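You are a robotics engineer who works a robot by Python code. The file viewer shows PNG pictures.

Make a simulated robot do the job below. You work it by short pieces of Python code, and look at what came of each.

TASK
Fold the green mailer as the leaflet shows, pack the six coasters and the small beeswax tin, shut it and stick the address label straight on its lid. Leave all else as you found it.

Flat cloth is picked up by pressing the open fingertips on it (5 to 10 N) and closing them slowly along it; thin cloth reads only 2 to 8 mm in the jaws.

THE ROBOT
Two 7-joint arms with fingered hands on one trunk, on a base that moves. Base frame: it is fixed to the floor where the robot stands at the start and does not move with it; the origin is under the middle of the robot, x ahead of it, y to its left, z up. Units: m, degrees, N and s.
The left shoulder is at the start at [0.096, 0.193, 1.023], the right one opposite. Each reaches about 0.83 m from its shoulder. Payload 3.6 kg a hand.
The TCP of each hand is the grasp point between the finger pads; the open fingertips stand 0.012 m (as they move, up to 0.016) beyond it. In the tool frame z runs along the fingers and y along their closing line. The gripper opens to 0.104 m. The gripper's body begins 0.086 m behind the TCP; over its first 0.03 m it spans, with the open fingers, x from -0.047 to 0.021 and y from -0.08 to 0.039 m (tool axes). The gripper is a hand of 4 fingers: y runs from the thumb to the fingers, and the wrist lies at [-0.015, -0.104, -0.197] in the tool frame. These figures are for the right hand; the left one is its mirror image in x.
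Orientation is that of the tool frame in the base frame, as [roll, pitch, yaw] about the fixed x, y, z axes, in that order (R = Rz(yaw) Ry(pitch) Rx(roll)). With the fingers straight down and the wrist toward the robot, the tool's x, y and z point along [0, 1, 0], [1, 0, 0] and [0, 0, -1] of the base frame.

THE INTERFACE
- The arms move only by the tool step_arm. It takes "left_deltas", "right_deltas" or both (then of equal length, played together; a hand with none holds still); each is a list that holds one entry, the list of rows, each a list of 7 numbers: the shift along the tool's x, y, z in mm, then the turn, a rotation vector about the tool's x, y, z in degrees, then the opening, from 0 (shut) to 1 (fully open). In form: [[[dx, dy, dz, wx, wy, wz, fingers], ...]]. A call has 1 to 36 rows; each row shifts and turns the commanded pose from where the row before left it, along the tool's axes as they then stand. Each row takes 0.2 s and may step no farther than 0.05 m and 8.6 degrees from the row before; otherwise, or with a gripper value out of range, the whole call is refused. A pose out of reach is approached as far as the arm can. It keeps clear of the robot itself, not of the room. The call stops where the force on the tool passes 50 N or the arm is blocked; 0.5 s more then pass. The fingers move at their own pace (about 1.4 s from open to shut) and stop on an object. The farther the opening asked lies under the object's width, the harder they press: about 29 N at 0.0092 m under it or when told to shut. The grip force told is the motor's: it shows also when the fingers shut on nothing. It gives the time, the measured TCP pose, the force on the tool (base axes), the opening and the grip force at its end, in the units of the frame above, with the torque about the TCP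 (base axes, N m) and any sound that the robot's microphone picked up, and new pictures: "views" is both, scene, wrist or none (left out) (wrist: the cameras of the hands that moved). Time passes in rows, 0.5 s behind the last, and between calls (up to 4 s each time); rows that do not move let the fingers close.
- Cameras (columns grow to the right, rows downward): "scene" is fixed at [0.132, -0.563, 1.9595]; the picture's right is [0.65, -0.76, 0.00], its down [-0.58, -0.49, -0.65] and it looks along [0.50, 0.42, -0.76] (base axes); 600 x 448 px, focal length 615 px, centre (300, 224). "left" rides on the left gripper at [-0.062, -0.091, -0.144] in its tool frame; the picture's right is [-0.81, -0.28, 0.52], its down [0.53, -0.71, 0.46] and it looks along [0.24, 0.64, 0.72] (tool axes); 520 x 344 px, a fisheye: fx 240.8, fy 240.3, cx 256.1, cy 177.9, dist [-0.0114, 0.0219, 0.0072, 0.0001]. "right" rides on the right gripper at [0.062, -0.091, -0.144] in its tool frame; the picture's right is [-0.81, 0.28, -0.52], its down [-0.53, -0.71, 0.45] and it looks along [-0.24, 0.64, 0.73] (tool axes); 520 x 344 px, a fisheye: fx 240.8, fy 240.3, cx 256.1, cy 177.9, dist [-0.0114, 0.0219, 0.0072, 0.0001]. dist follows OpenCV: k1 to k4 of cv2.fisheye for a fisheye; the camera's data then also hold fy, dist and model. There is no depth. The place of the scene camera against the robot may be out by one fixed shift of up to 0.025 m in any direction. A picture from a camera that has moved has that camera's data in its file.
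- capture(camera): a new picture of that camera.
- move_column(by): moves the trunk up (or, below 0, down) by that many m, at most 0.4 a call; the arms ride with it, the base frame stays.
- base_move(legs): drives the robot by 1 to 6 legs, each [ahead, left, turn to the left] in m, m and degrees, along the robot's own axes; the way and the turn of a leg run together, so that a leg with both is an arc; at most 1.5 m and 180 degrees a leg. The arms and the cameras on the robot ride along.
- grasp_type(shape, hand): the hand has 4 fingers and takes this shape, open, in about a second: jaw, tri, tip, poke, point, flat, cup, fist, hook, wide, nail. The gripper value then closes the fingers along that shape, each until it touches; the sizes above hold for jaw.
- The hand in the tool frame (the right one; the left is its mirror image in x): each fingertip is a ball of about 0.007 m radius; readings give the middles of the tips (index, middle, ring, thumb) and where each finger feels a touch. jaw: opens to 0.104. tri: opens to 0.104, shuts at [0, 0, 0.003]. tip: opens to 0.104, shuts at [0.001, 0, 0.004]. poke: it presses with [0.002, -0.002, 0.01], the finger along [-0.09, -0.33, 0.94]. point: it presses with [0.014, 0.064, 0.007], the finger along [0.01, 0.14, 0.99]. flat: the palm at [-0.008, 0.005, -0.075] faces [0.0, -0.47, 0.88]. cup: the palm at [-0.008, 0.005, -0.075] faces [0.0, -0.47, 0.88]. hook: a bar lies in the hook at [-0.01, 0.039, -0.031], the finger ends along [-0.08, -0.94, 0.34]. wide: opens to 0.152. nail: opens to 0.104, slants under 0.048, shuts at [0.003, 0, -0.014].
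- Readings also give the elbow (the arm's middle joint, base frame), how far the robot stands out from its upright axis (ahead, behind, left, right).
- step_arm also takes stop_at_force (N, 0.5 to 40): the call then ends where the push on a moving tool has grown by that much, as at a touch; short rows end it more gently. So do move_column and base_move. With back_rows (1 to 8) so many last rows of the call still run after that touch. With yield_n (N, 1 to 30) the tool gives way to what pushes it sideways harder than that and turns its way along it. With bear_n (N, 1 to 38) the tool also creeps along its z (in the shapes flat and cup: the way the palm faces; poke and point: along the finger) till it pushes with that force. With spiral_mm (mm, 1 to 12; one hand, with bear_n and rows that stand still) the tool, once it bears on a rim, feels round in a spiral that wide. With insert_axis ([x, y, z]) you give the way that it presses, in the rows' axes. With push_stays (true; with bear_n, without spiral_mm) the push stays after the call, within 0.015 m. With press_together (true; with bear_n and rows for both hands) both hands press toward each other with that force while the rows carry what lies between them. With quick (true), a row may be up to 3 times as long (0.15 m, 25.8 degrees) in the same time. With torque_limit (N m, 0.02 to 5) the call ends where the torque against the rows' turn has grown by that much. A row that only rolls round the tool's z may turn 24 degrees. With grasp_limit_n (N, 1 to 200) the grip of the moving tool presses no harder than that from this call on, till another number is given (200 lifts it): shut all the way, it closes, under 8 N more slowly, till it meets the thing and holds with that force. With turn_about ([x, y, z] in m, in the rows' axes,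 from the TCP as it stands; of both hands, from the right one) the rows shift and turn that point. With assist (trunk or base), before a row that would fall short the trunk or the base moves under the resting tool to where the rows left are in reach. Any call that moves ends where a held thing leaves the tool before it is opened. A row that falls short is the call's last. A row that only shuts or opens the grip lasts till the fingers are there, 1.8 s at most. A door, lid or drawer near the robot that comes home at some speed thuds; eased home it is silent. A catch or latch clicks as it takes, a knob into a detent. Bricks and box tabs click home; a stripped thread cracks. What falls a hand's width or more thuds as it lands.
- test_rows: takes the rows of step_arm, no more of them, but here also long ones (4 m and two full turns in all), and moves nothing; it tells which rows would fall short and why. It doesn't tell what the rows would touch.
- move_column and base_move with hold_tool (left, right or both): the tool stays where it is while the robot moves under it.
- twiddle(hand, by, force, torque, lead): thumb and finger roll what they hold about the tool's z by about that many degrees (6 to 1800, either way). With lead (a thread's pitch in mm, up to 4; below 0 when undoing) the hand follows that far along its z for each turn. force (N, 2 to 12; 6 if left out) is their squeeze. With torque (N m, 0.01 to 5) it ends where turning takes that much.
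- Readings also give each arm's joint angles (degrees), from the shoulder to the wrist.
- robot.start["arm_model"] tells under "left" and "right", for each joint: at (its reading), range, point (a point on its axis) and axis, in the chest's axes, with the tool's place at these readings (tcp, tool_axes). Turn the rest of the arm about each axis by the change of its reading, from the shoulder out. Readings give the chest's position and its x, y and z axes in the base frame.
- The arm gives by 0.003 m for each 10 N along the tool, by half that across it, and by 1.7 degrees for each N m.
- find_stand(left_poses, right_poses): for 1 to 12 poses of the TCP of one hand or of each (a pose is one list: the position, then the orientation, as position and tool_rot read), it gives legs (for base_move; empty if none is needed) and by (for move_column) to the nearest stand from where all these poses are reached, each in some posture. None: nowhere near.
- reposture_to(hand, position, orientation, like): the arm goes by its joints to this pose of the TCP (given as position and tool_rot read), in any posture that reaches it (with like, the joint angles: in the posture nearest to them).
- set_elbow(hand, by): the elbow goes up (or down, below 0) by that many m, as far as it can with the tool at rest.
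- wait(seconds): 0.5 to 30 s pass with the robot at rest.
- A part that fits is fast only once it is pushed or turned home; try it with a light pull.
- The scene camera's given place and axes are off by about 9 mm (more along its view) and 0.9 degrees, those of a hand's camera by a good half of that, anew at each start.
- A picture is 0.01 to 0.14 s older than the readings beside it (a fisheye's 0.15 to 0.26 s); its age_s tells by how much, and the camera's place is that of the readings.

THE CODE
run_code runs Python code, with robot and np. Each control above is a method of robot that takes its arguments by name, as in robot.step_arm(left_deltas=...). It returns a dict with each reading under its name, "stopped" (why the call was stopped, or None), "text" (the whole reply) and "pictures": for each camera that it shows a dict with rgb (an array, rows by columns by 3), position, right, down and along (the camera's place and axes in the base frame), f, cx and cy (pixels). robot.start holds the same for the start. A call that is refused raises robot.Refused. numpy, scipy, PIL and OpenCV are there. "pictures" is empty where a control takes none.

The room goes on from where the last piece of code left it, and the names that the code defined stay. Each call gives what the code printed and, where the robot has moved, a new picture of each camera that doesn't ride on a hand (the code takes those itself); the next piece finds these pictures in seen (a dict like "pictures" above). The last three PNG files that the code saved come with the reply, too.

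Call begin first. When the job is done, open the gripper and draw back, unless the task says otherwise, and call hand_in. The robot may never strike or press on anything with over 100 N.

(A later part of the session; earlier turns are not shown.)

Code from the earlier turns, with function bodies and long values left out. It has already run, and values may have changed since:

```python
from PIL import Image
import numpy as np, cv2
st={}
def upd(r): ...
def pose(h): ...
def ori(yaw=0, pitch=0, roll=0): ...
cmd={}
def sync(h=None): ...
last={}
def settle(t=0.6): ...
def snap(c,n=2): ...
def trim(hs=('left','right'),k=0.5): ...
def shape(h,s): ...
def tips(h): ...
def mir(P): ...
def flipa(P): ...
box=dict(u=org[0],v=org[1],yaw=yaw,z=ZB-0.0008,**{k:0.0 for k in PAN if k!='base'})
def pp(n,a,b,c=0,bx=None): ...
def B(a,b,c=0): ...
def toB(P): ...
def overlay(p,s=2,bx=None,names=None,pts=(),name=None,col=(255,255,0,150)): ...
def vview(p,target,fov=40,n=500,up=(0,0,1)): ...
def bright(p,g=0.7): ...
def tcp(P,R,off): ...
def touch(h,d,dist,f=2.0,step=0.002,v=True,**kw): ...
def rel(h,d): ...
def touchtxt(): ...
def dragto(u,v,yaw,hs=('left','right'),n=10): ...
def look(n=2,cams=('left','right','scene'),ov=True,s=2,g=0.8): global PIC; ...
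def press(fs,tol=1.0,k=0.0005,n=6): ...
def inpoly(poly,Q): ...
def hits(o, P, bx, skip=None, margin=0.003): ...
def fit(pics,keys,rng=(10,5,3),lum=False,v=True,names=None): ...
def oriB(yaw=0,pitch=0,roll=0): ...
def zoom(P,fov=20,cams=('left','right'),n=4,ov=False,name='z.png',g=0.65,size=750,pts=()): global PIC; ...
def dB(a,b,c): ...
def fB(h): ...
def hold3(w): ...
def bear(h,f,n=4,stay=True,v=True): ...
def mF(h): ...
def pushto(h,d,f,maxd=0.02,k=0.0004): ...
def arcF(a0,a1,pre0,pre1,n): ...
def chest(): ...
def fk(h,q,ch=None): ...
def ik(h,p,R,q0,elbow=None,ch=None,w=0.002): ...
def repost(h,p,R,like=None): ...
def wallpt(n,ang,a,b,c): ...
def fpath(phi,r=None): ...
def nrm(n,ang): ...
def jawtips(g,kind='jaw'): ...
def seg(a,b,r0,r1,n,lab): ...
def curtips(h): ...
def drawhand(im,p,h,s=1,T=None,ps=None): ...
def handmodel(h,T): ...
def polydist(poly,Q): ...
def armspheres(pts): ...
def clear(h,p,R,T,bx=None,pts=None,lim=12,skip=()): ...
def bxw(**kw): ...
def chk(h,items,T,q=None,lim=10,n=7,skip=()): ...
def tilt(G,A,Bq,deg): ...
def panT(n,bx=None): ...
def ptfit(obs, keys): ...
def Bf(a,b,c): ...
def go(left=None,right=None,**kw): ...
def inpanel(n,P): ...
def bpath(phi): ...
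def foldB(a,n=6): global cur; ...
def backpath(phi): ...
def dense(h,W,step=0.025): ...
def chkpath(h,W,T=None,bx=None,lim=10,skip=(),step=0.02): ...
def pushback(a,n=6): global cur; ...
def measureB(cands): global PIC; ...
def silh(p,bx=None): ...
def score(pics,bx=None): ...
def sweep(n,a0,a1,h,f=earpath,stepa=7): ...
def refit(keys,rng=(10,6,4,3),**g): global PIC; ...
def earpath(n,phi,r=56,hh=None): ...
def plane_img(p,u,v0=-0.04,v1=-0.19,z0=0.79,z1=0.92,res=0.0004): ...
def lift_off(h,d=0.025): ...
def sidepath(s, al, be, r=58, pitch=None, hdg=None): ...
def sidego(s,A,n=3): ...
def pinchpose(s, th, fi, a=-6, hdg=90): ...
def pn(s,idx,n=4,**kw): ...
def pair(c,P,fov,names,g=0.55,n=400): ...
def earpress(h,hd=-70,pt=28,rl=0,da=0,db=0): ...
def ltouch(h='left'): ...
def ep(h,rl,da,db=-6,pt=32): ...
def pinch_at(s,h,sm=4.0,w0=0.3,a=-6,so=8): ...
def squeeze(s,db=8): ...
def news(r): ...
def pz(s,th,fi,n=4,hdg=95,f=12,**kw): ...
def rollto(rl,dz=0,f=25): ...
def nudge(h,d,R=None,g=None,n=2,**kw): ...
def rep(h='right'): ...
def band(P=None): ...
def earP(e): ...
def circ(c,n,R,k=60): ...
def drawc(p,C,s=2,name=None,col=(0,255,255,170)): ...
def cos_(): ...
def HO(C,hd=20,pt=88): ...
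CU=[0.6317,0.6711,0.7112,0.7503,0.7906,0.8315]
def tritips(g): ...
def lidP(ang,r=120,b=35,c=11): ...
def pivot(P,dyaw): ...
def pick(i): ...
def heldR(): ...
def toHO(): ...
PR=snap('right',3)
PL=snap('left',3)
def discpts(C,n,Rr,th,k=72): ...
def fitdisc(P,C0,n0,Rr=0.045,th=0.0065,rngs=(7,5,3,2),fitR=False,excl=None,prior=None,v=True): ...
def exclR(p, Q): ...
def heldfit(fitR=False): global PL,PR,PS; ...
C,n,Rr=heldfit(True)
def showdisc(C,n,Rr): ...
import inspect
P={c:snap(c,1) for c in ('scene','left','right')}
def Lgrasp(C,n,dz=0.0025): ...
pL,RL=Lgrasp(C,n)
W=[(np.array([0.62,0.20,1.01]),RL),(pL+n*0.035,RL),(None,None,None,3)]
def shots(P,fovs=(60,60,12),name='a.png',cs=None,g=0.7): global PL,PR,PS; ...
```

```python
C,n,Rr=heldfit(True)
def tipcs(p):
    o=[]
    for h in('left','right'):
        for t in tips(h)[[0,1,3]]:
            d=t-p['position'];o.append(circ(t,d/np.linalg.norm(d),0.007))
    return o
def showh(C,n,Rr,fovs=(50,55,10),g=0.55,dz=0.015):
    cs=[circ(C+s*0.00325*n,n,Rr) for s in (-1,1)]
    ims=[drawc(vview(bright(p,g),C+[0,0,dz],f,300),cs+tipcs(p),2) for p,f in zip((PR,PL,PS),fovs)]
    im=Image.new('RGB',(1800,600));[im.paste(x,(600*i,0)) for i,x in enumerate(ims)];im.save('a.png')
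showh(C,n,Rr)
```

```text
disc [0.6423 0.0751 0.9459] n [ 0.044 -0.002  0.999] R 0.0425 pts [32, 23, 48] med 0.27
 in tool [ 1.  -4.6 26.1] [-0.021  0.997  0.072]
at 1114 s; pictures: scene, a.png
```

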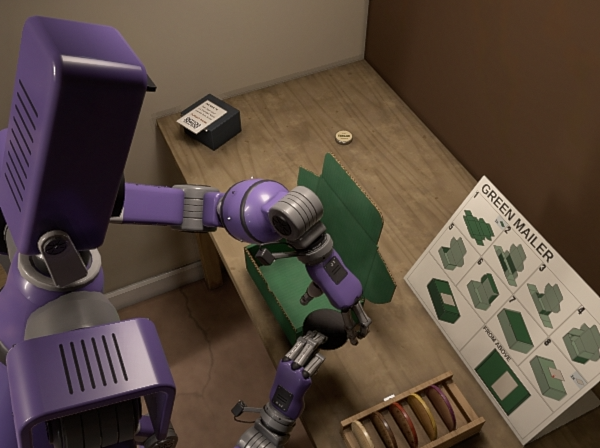

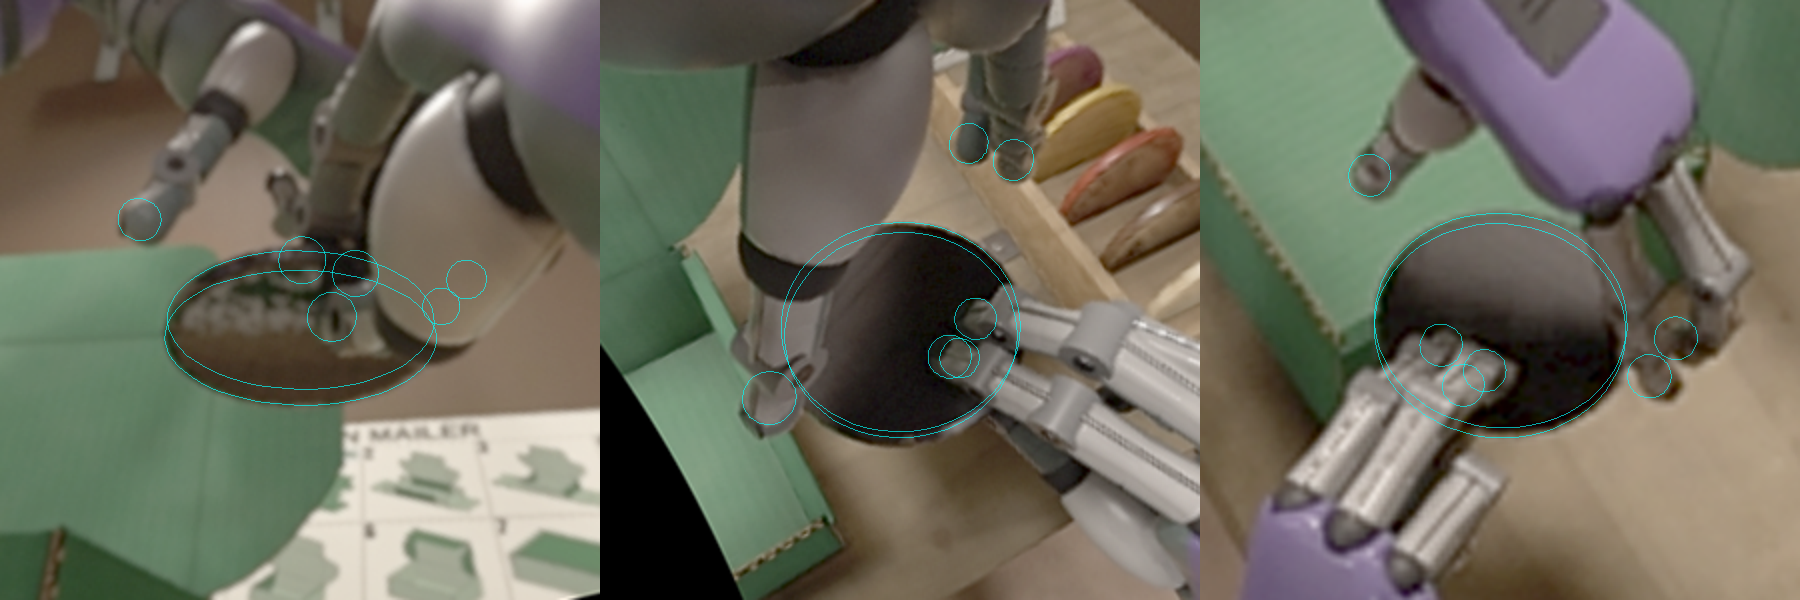

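```python
C=np.array([0.6422,0.0755,0.9464]);n=np.array([0.05,-0.012,1.]);n/=np.linalg.norm(n);Rr=0.044
pL,RL=Lgrasp(C,n,0.002)
go(left=[(pL+n*0.025,RL),(None,None,None,2)],v=False,step=0.01);trim(['left'])
r=go(left=[(cmd['left'][0]-n*0.025,None),(None,None,None,3)],step=0.005,stop_at_force=3);print(r.get('left_touch'),pose('left')[0]-pL)
settle();PR=snap('right',2);PL=snap('left',2);PS=snap('scene',2);showh(C,n,Rr,dz=0)
```

```text
left p [0.643  0.0763 0.945 ] z [-0.05  0.02 -1.  ] y [ 0.46 -0.89 -0.04] F [-0.7 -0.4 -0.3] w 0.1036 gf 0.0 elb [0.48 0.39 1.02] q [ 66  15 -49 107  49 -86   2]
  err left [ 0.421   1.393  -2.3084] 0.2
None [ 0.0005  0.0012 -0.0034]
at 1117 s; pictures: scene, a.png
```

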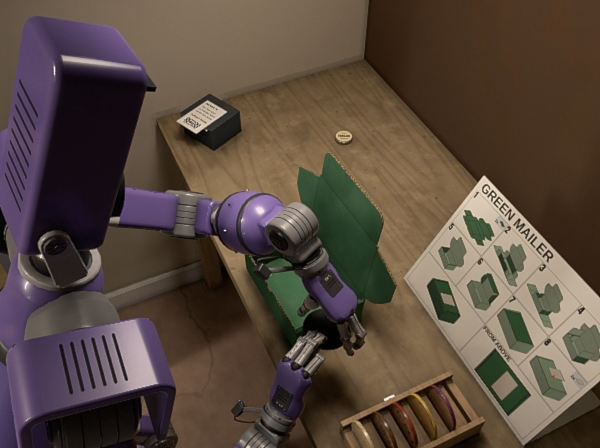

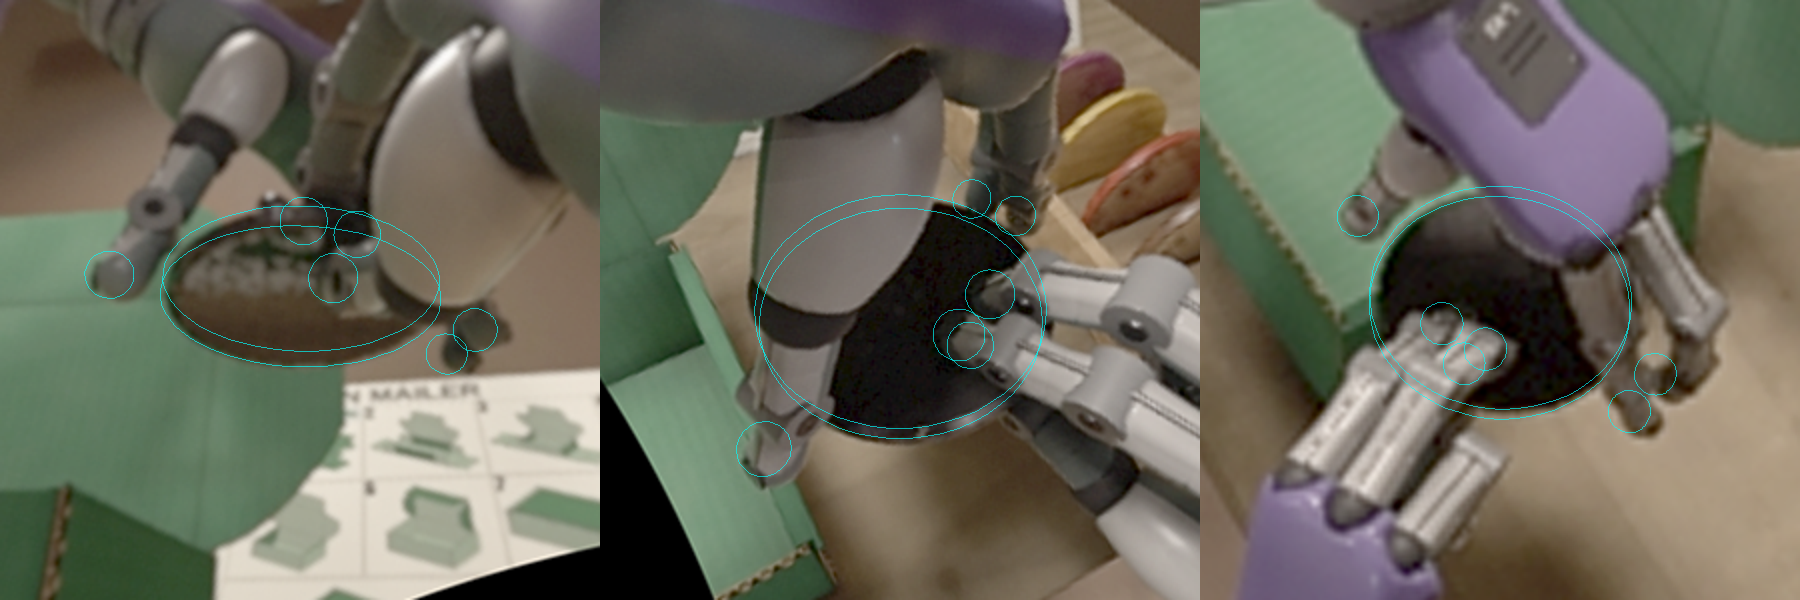

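```python
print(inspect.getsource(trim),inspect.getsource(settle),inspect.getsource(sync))
settle();print((pose('left')[0]-pL)*1000,(cmd['left'][0]-pL)*1000)
pL,RL=Lgrasp(C,n,0.001)
go(left=[(pL,RL),(None,None,None,3)],v=False);settle();print((pose('left')[0]-pL)*1000)
```

```text
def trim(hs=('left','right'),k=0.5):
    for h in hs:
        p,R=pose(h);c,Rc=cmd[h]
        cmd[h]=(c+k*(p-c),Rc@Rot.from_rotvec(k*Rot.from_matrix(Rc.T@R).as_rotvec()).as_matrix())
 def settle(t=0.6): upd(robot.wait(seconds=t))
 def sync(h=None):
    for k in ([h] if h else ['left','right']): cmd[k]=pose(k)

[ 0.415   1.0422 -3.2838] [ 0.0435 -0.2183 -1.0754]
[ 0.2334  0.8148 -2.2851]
at 1119 s; pictures: scene
```

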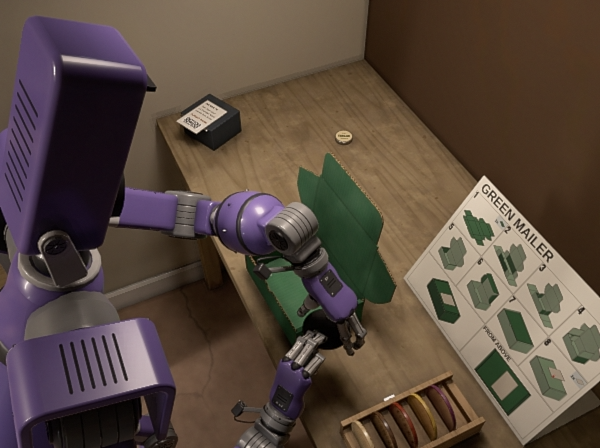

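```python
def exact(h,p,R,g=None,it=2,tol=0.0009,**kw):
    for i in range(it+1):
        r=go(**{h:[(p,R,g),(None,None,None,2)]},v=False,**kw)
        e=pose(h)[0]-p
        if r['stopped'] or np.linalg.norm(e)<tol or i==it: break
        trim([h],0.7)
    return r,e*1000
print(exact('left',pL,RL)[1])
r=go(left=[(None,None,0.6,4),(None,None,None,4)],v=False,grasp_limit_n=12);news(r)
def gi(h): 
    T=np.array(st[h+'_fingertips'])*1000;print(h,'w %.1f'%(st[h+'_gripper_width']*1000),'gf',st[h+'_finger_force'],'F',fB(h).round(1),T[[0,1,3]].round(1).tolist(),last['r'].get(h+'_touch'))
gi('left');gi('right')
settle();PR=snap('right',2);PL=snap('left',2);PS=snap('scene',2);showh(C,n,Rr,dz=0)
```

```text
[0.3164 0.6328 0.2149]
left w 89.4 gf 11.7 F [ 0.   2.7 -0.7] [[-8.3, 49.3, 5.5], [8.8, 47.1, 4.4], [1.6, -51.4, 3.5]] [[-0.0067, 0.0444, -0.0022], [0.0091, 0.0435, -0.0003], None, [0.0001, -0.0449, -0.0024]]
right w 7.7 gf 18.2 F [-0.3 -2.8 -0.4] [[9.0, 8.0, 2.9], [-9.0, 8.7, 2.5], [1.0, -8.1, 0.6]] [[0.0089, 0.0038, 0.0031], [-0.0085, 0.0041, 0.0021], None, [0.0012, -0.0035, 0.0017]]
at 1124 s; pictures: scene, a.png
```

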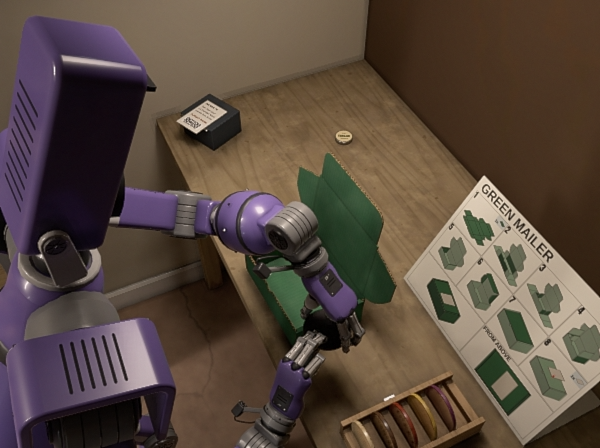

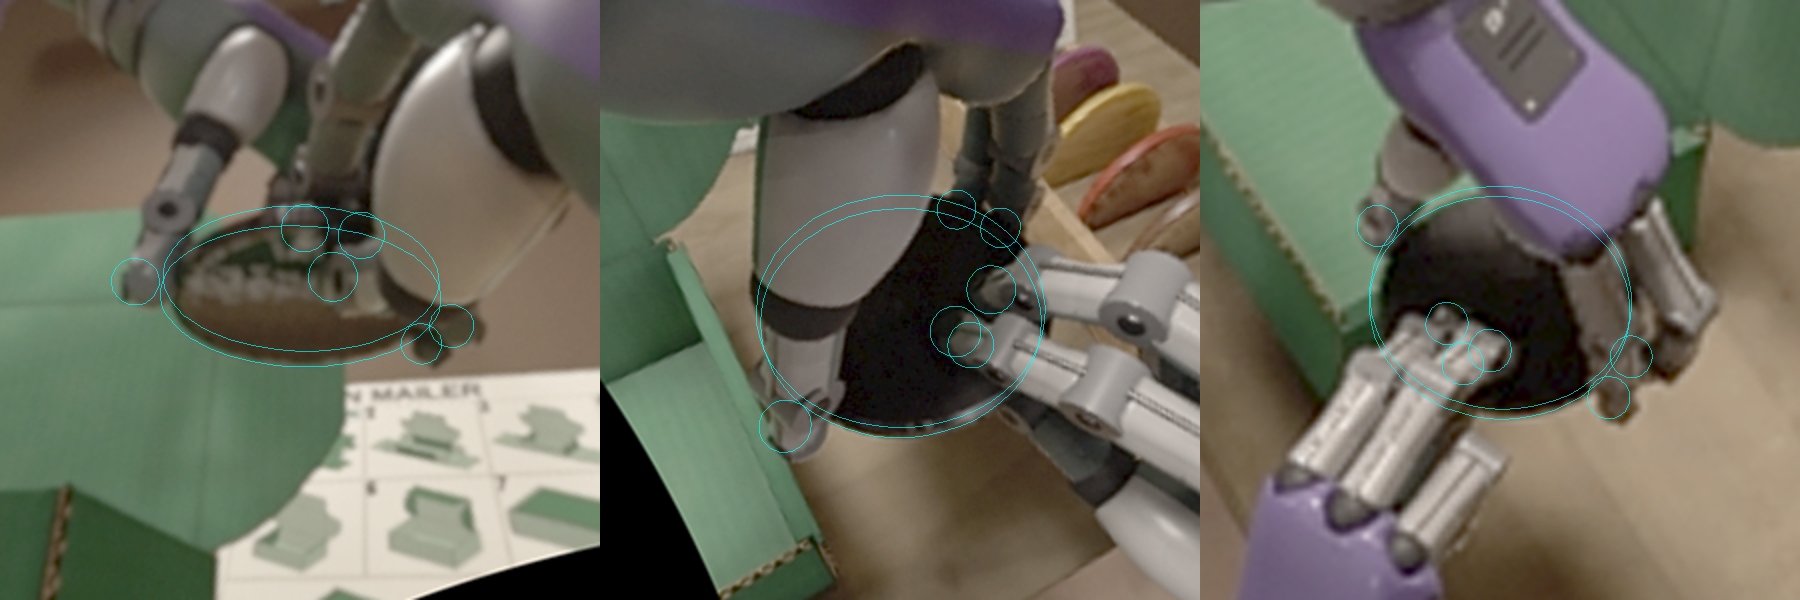

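```python
r=go(right=[(None,None,0.17,3),(None,None,None,4)],v=False);news(r)
r=go(left=[(None,None,None,3)],right=[(None,None,None,3)],v=False)
gi('left');gi('right')
settle();PR=snap('right',2);PL=snap('left',2);PS=snap('scene',2);showh(C,n,Rr,dz=0)
```

```text
left w 89.8 gf 11.9 F [0.  0.5 0.1] [[-8.7, 50.0, 5.3], [8.8, 47.1, 4.4], [-0.4, -49.3, 3.8]] [[-0.008, 0.0443, -0.0022], [0.008, 0.0451, -0.0013], None, [0.0005, -0.0438, -0.0018]]
right w 17.5 gf 0.1 F [-0.5 -1.2 -0.3] [[9.1, 16.1, 4.4], [-8.6, 16.3, 3.9], [0.1, -16.3, 3.2]] None
at 1127 s; pictures: scene, a.png
```

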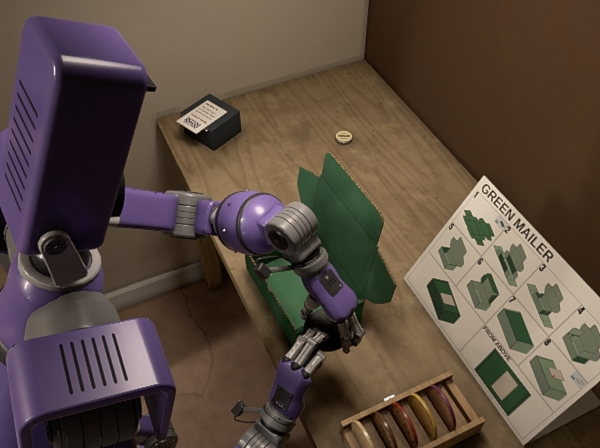

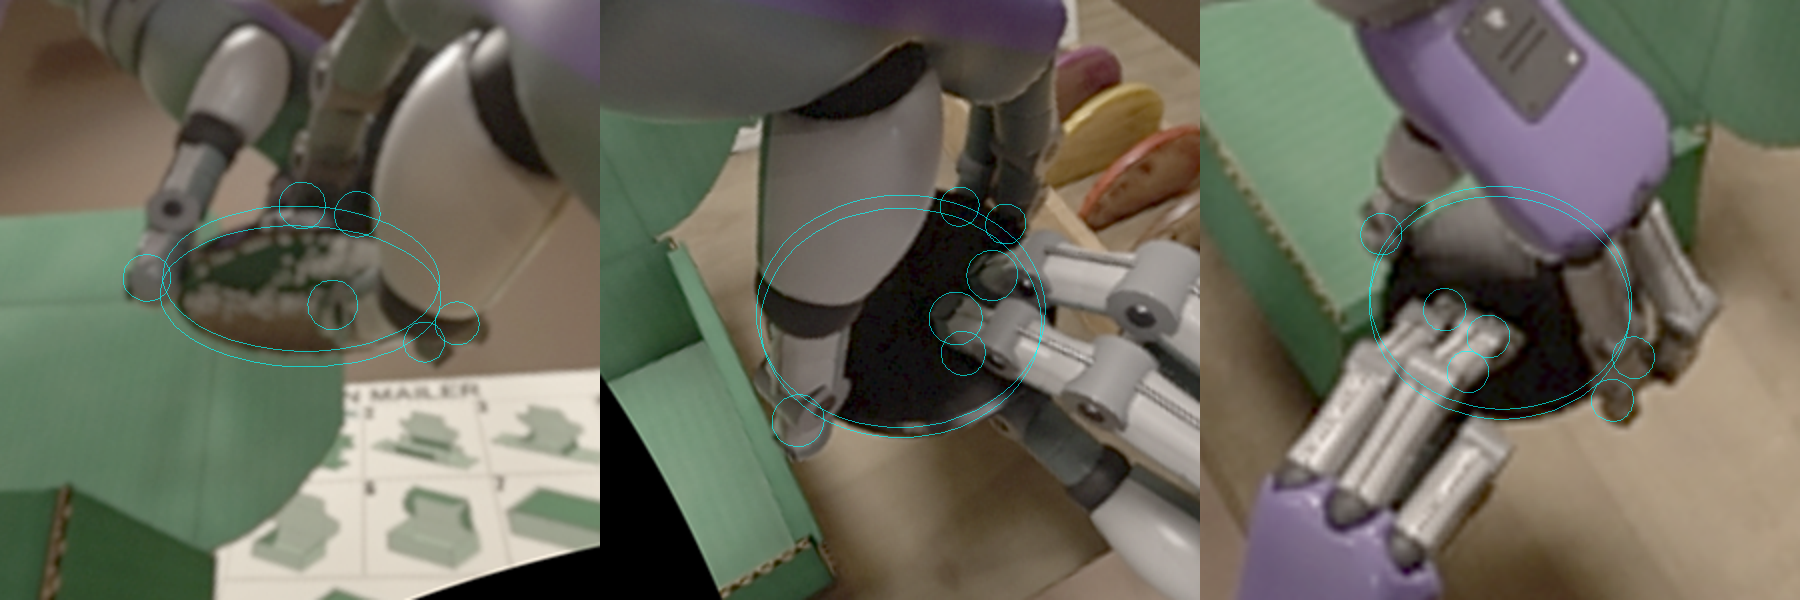

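```python
upd(robot.wait(seconds=2));r=go(left=[(None,None,None,2)],v=False);gi('left')
pr,Rr_=cmd['right']
r=go(right=[(pr-Rr_[:,2]*0.045,None),(None,None,None,2)],step=0.01,v=False,stop_at_force=3);news(r);r=go(left=[(None,None,None,2)],v=False);gi('left')
for hd in (-62,-70,-80,-90):
    chk('left',[(hd,B(3,-28,14),ori(hd,0),box)],tritips(1),lim=20)
```

```text
left w 89.3 gf 12.3 F [ 0.2 -0.2  0.1] [[-9.2, 48.9, 4.6], [8.8, 47.1, 4.4], [-0.4, -49.3, 3.8]] [[-0.0076, 0.0455, -0.0028], [0.0081, 0.0447, -0.0004], None, [0.0002, -0.0438, -0.0022]]
left w 87.0 gf 12.0 F [-0.4 -0.1 -0.3] [[-9.2, 48.9, 4.6], [8.8, 47.1, 4.4], [-0.4, -49.3, 3.8]] [[-0.0084, 0.0452, -0.0015], [0.0073, 0.0451, -0.0007], None, [0.0002, -0.0438, -0.0028]]
-62 ikerr 0 [ 51  33 -42  97  58 -63 -26] elb [0.41 0.49 1.  ] base/indextip:2 base/middletip:2 base/thumbtip:3 table/middletip:3 table/indextip:4 table/thumbtip:4 base/index:10
-70 ikerr 0 [ 53  32 -41  93  64 -67 -37] elb [0.41 0.48 1.  ] base/indextip:2 base/middletip:2 base/thumbtip:3 table/middletip:3 table/indextip:4 table/thumbtip:4 base/index:10
-80 ikerr 0 [ 54  29 -39  89  69 -72 -50] elb [0.42 0.47 1.  ] base/indextip:2 base/middletip:2 base/thumbtip:3 table/middletip:3 table/indextip:4 table/thumbtip:4 base/index:10
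-90 ikerr 0 [ 57  27 -39  83  72 -78 -61] elb [0.44 0.46 1.  ] base/indextip:2 base/middletip:2 base/thumbtip:3 table/middletip:3 table/indextip:4 table/thumbtip:4 base/index:10
at 1132 s; pictures: scene
```

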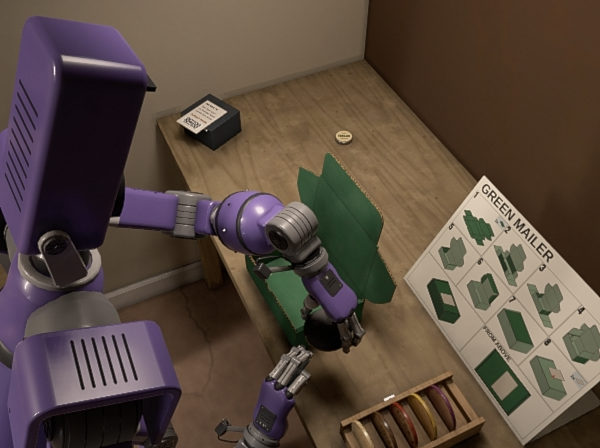

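```python
HD=-64;SA,SBb=2,-28
W=[(B(SA,SBb,140),ori(HD,0)),(B(SA,SBb,30),None),(None,None,None,2)]
chkpath('left',W,lim=25)
r=go(left=W,step=0.015,ang=4,stop_at_force=5,v=False);news(r);gi('left')
print(exact('left',B(SA,SBb,24),ori(HD,0))[1])
r=touch('left',[0,0,-1],0.016,f=2.0,step=0.001,v=False);news(r);r=go(left=[(None,None,None,3)],v=False);gi('left');print(toB(pose('left')[0]))
look(ov=True)
```

```text
n 16 ikerr 0 elb v 0.41..0.50 [ 52  33 -40  98  60 -67 -28] [(17, 13, 'base/indextip'), (17, 13, 'base/middletip'), (17, 13, 'base/thumbtip'), (18, 13, 'table/indextip'), (19, 13, 'table/middletip'), (19, 13, 'table/thumbtip')]
left w 85.4 gf 12.4 F [ 0.4 -0.2 -0.2] [[-9.2, 48.4, 3.6], [8.8, 45.8, 3.1], [-0.4, -48.7, 3.6]] [[-0.008, 0.0443, -0.0017], [0.0082, 0.0447, -0.003], None, [0.0002, -0.0445, -0.0036]]
[ 0.4012 -0.716   0.2   ]
NEWS ["stopped in row 12 (left hand): the force on the tool changed by as much as was asked; the commanded pose now lies on the row's line, as far along as the tool got"]
left w 88.7 gf 12.2 F [-0.2  0.6  0.9] [[-9.0, 49.2, 4.8], [9.4, 45.7, 4.5], [-0.3, -50.6, 4.0]] [[-0.007, 0.0439, -0.0026], [0.0086, 0.0453, 0.0002], None, [0.0001, -0.0458, -0.0027]]
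[  4.1641 -29.5463  16.1   ]
at 1149 s; pictures: scene, left.png, right.png, scene.png
```

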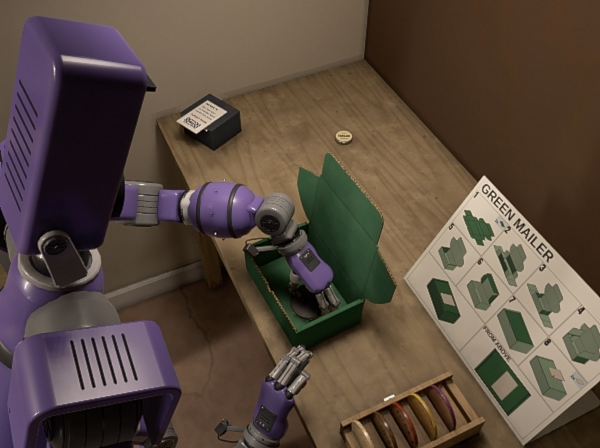

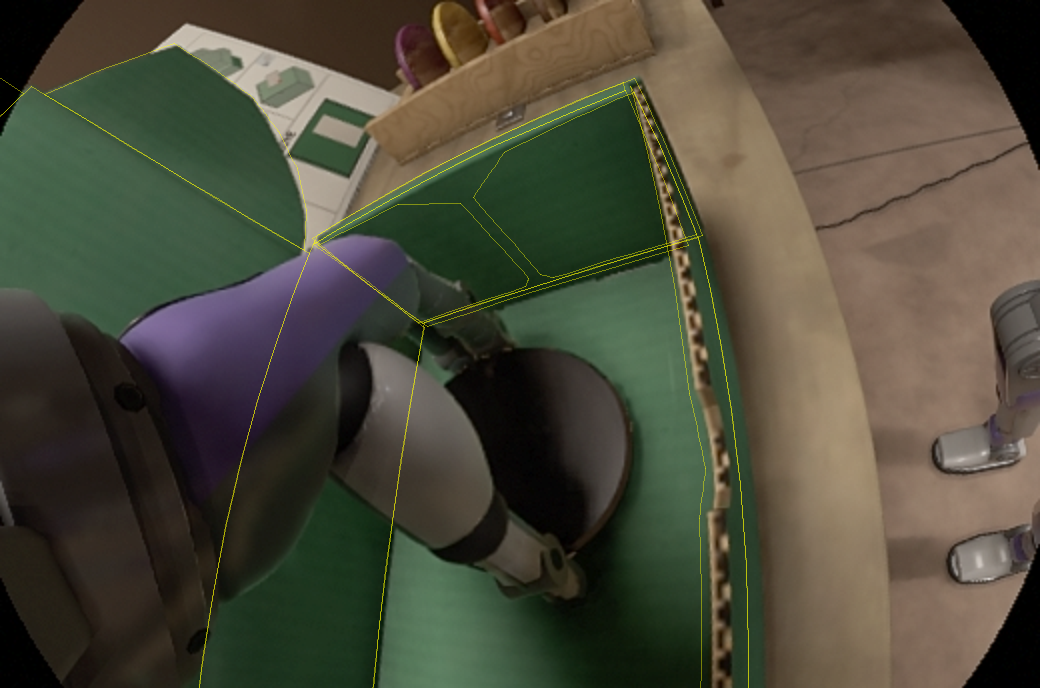

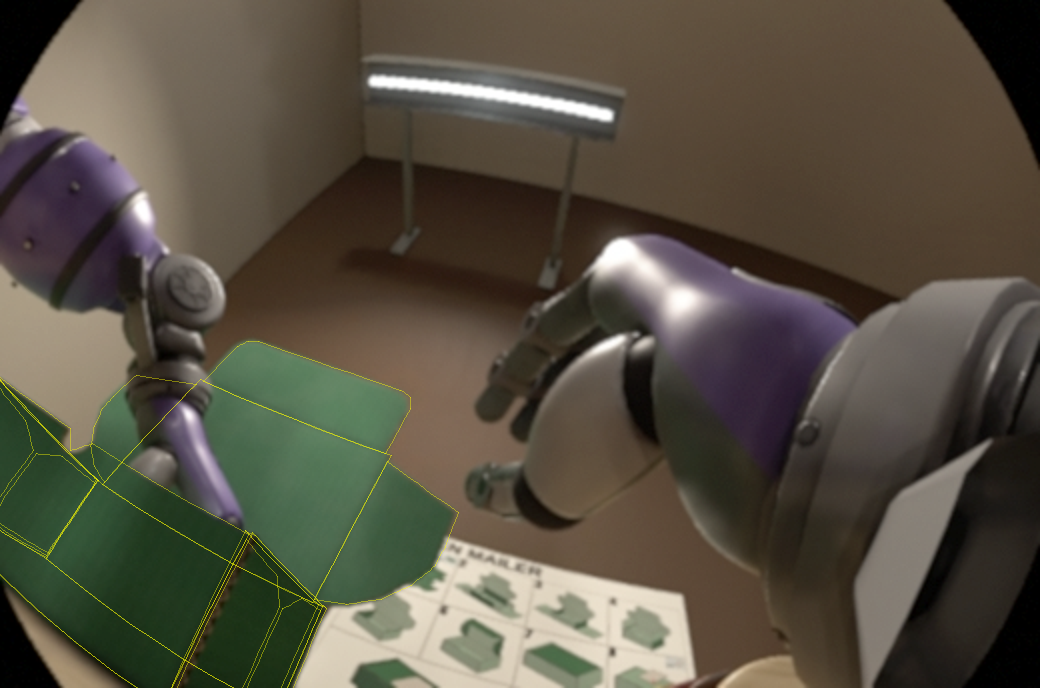

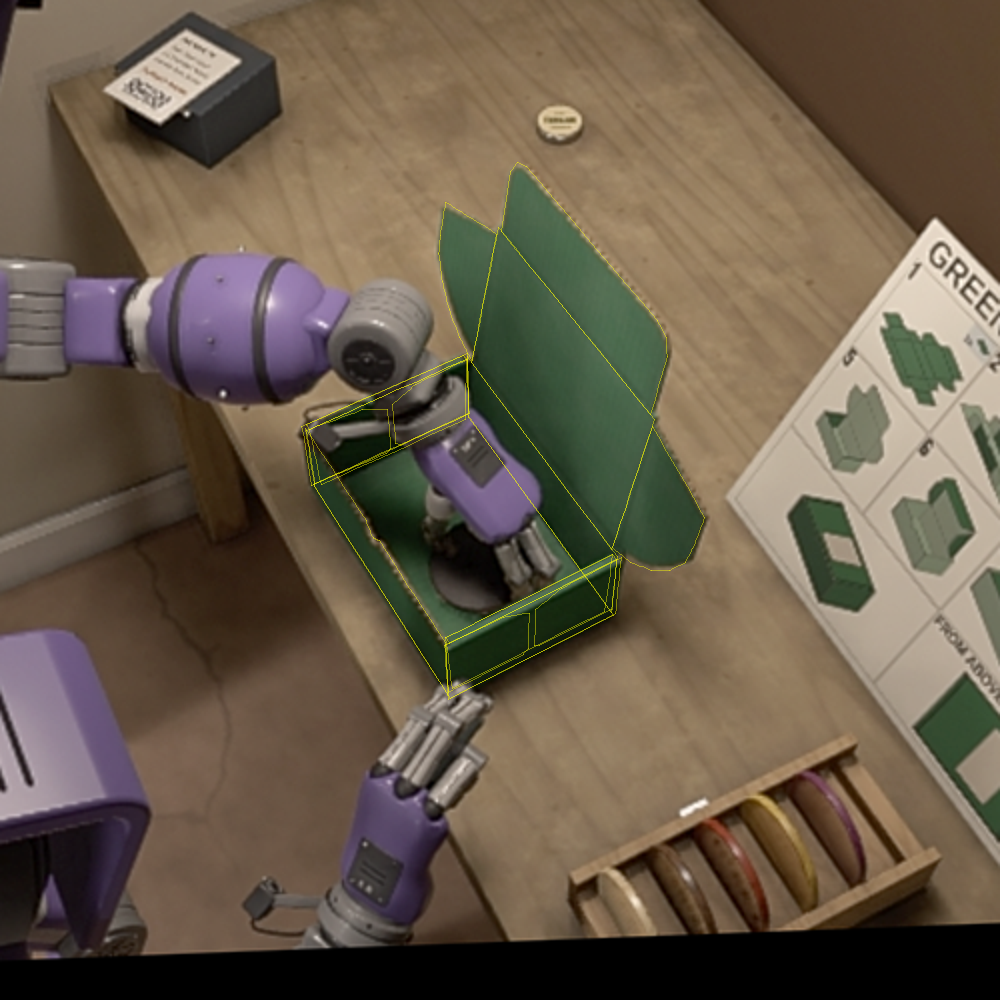

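```python
r=touch('left',[0,0,-1],0.008,f=3.0,step=0.001,v=False);news(r);r=go(left=[(None,None,None,3)],v=False);gi('left');print(toB(pose('left')[0]))
r=go(left=[(cmd['left'][0]+[0,0,0.0008],None,1.0,3),(None,None,None,4)],v=False);news(r);gi('left')
r=go(left=[(B(SA,SBb,60),None),(B(SA-15,SBb+10,140),None),(None,None,None,2)],step=0.012,v=False,stop_at_force=5);news(r)
shots(B(SA,SBb,10),fovs=(50,50,14),cs=[circ(B(SA,SBb,8),np.array([0,0,1.]),0.045)])
```

```text
NEWS ["stopped in row 4 (left hand): the force on the tool changed by as much as was asked; the commanded pose now lies on the row's line, as far along as the tool got"]
left w 88.5 gf 12.2 F [0.9 0.5 1. ] [[-9.0, 49.2, 4.8], [8.9, 46.4, 3.4], [-0.3, -50.6, 4.0]] [[-0.0088, 0.0435, -0.0025], [0.0095, 0.0447, 0.0006], None, [-0.0001, -0.0448, -0.0017]]
[  1.8753 -28.6023  14.3   ]
left w 98.3 gf 0.1 F [-0.4  0.7  0. ] [[-8.3, 58.6, 2.7], [9.2, 59.0, 4.2], [0.3, -59.4, 2.0]] None
at 1164 s; pictures: scene, a.png
```

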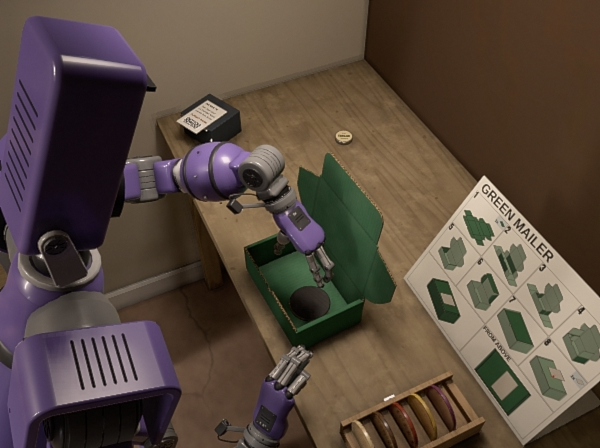

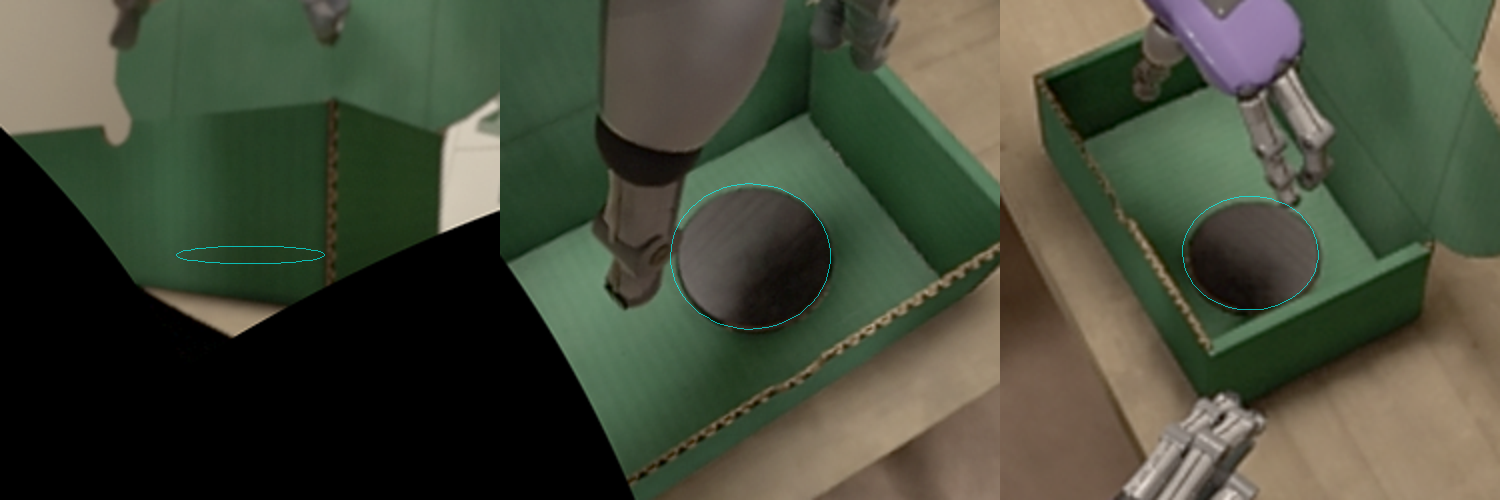

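```python
def toRack(i):
    u=CU[i]
    return [(np.array([0.66,-0.04,0.985]),ori(20,65),0.17),(np.array([max(u-0.04,0.68),-0.10,0.995]),ori(8,30)),(np.array([u,-0.114,0.98]),ori(0,0)),(np.array([u,-0.114,0.915]),ori(0,0)),(None,None,None,2)]
SB=(B(-25,20,150),ori(-62,0))
go(left=[SB],v=False,stop_at_force=6)
W=toRack(4);chkpath('right',W,lim=30);go(right=W,test=True)
```

```text
n 22 ikerr 0 elb v -0.24..-0.17 [ 55  31 -18  94  28 -80  18] [(5, 19, 'coast/indextip'), (6, 19, 'coast/middletip'), (6, 19, 'coast/thumbtip'), (12, 19, 'coast/index'), (12, 19, 'coast/middle'), (15, 19, 'coast/thumb')]
every row is in reach
right fingertips at the last pose, as now bent (base frame): [[0.691, -0.43, 0.91], [0.683, -0.446, 0.91], [0.656, -0.451, 0.97], [0.657, -0.424, 0.911]]
at 1166 s; pictures: scene
```

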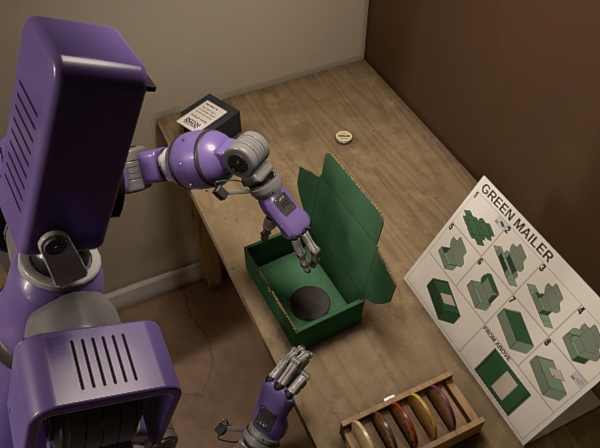

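```python
def overRack(i):
    global PR,PL,PS
    r=go(right=toRack(i),step=0.025,ang=7,v=False,stop_at_force=None) if False else go(right=toRack(i),step=0.025,ang=7,v=False)
    news(r);print(exact('right',np.array([CU[i],-0.114,0.912]),ori(0,0),0.17)[1])
    settle();PR=snap('right',2);PL=snap('left',2);PS=snap('scene',2)
    Cc=np.array([CU[i],-0.114,0.848]);showh(Cc,np.array([1.,0,0]),0.045,fovs=(50,25,10),dz=0.03)
overRack(4)
```

```text
[ 0.2154 -0.5699  0.5   ]
at 1172 s; pictures: scene, a.png
```

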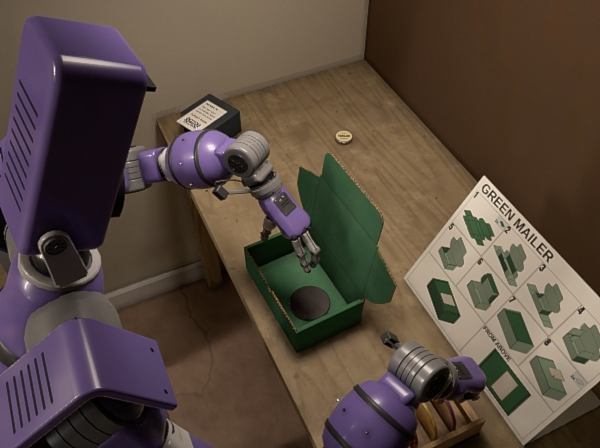

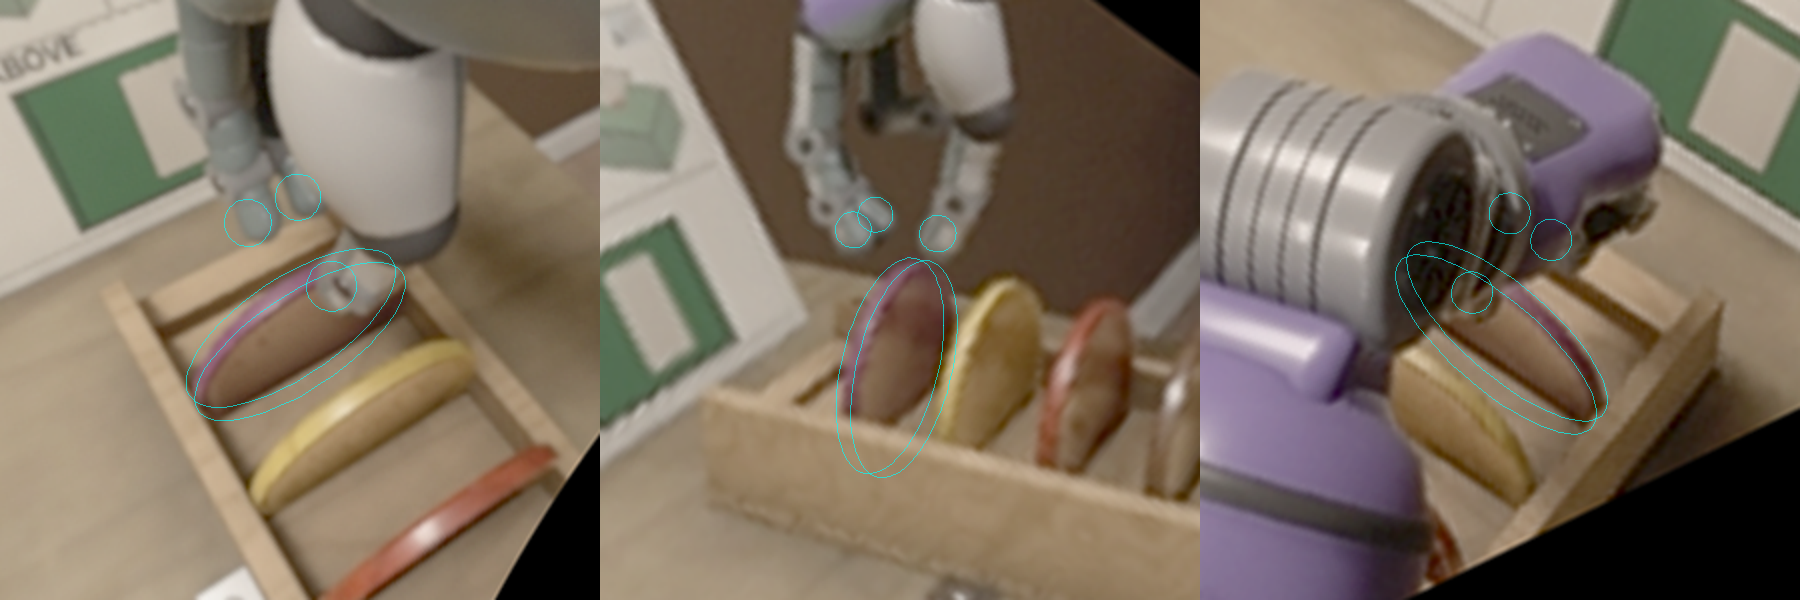

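```python
if pick(4):
    r=go(right=toHO(),step=0.02,ang=6,v=False);news(r);gi('right')
    C,n,Rr=heldfit();showh(C,n,Rr,fovs=(50,20,10),dz=0)
```

```text
down None None
grip [ 0.1 -0.1  0.1] 17.7 [[7.9, 8.9, 3.9], [-9.5, 9.0, 1.9], [0.0, -8.1, 1.0]] [[0.0083, 0.0043, 0.0025], [-0.0086, 0.0055, 0.0021], None, [-0.0009, -0.0026, 0.0]]
lift [-0.2  0.2 -0. ] None [[7.9, 8.9, 3.9], [-8.6, 9.7, 2.8], [0.0, -8.1, 1.0]]
right w 7.1 gf 18.3 F [-0.1 -0.8 -0.3] [[7.9, 8.9, 3.9], [-8.6, 9.7, 2.8], [-0.3, -6.2, 0.9]] [[0.0062, 0.0042, 0.004], [-0.0081, 0.0048, 0.0013], None, [0.0004, -0.0024, 0.0023]]
disc [0.6415 0.071  0.9475] n [0.065 0.075 0.995] R 0.0450 pts [32, 44, 48] med 0.20
 in tool [-1.3 -3.3 24.9] [0.035 0.992 0.124]
at 1187 s; pictures: scene, a.png
```

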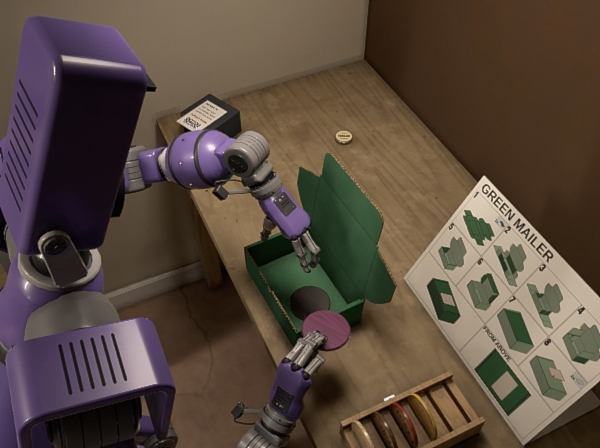

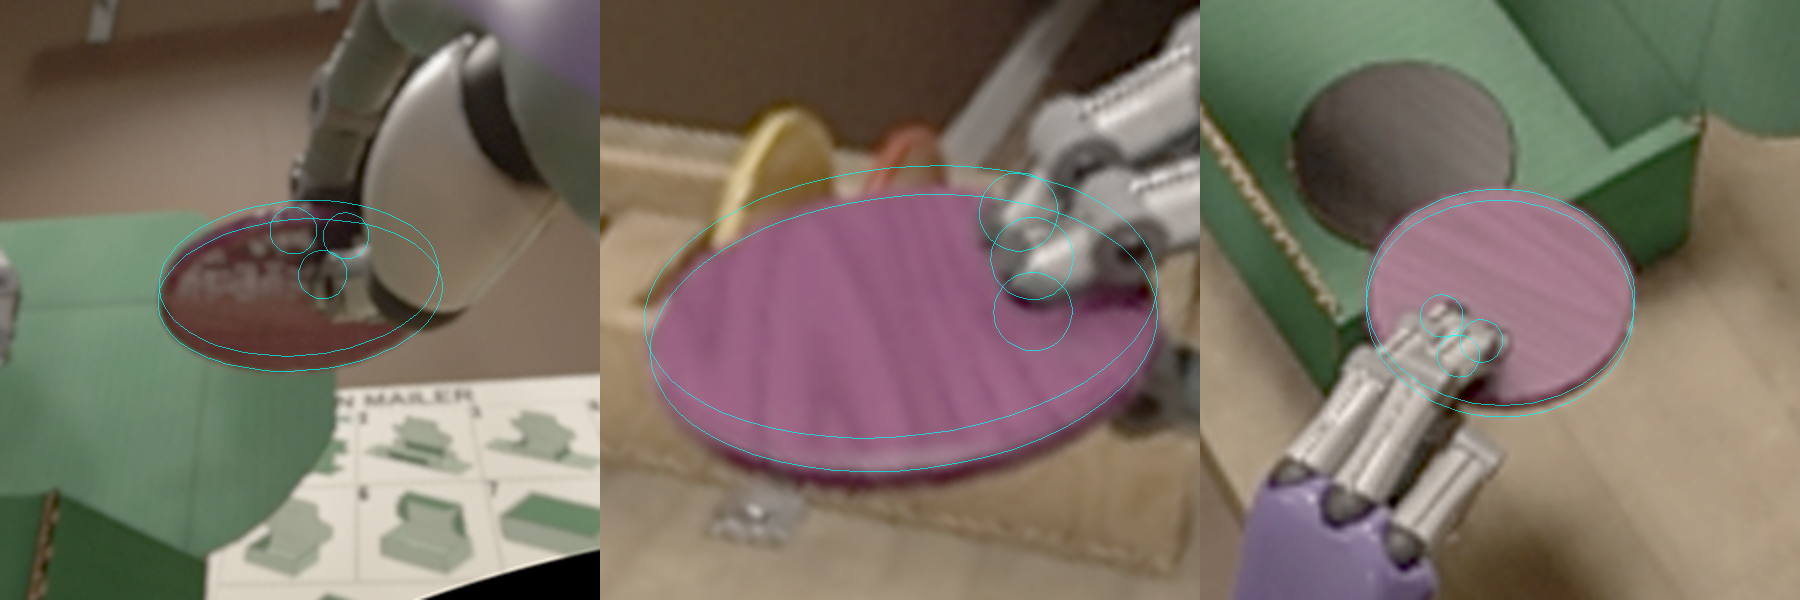

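```python
def hf2(C0=None,n0=None):
    global PR,PL,PS
    settle();PR=snap('right',3);PL=snap('left',3);PS=snap('scene',2)
    pr,R=pose('right')
    if n0 is None: n0=R@np.array([0,np.cos(0.09),np.sin(0.09)])
    if C0 is None: C0=pr+R@np.array([0,-0.0035,0.026])
    def pri(C,n,r):
        nt=n@R
        return np.array([((pr+R@np.array([0,0.0003,0.0025]))-C)@n*1000*1.0,nt[0]*25,(nt[2]-0.09)*25])
    C,n,Rr=fitdisc([PR,PL,PS],C0,n0,Rr=0.0445,rngs=(9,6,4,3,2),excl=exclR,prior=pri)
    print(' in tool',((C-pr)@R*1000).round(1),(n@R).round(3));return C,n,Rr
def above(C,n):
    pL,RL=Lgrasp(C,n)
    r=go(left=[(np.array([0.635,0.17,1.0]),RL,1.0),(pL+n*0.033,RL),(None,None,None,2)],step=0.025,v=False);news(r)
C,n,Rr=hf2();above(C,n);C,n,Rr=hf2();showh(C,n,Rr)
```

```text
disc [0.6422 0.0716 0.9465] n [0.051 0.048 0.998] R 0.0445 pts [33, 47, 49] med 0.25
 in tool [-0.9 -4.3 25.7] [0.018 0.995 0.099]
disc [0.6402 0.0719 0.9433] n [-0.014 -0.009  1.   ] R 0.0445 pts [32, 30, 43] med 0.28
 in tool [ 0.2 -7.4 24. ] [-0.002  1.     0.015]
at 1191 s; pictures: scene, a.png
```

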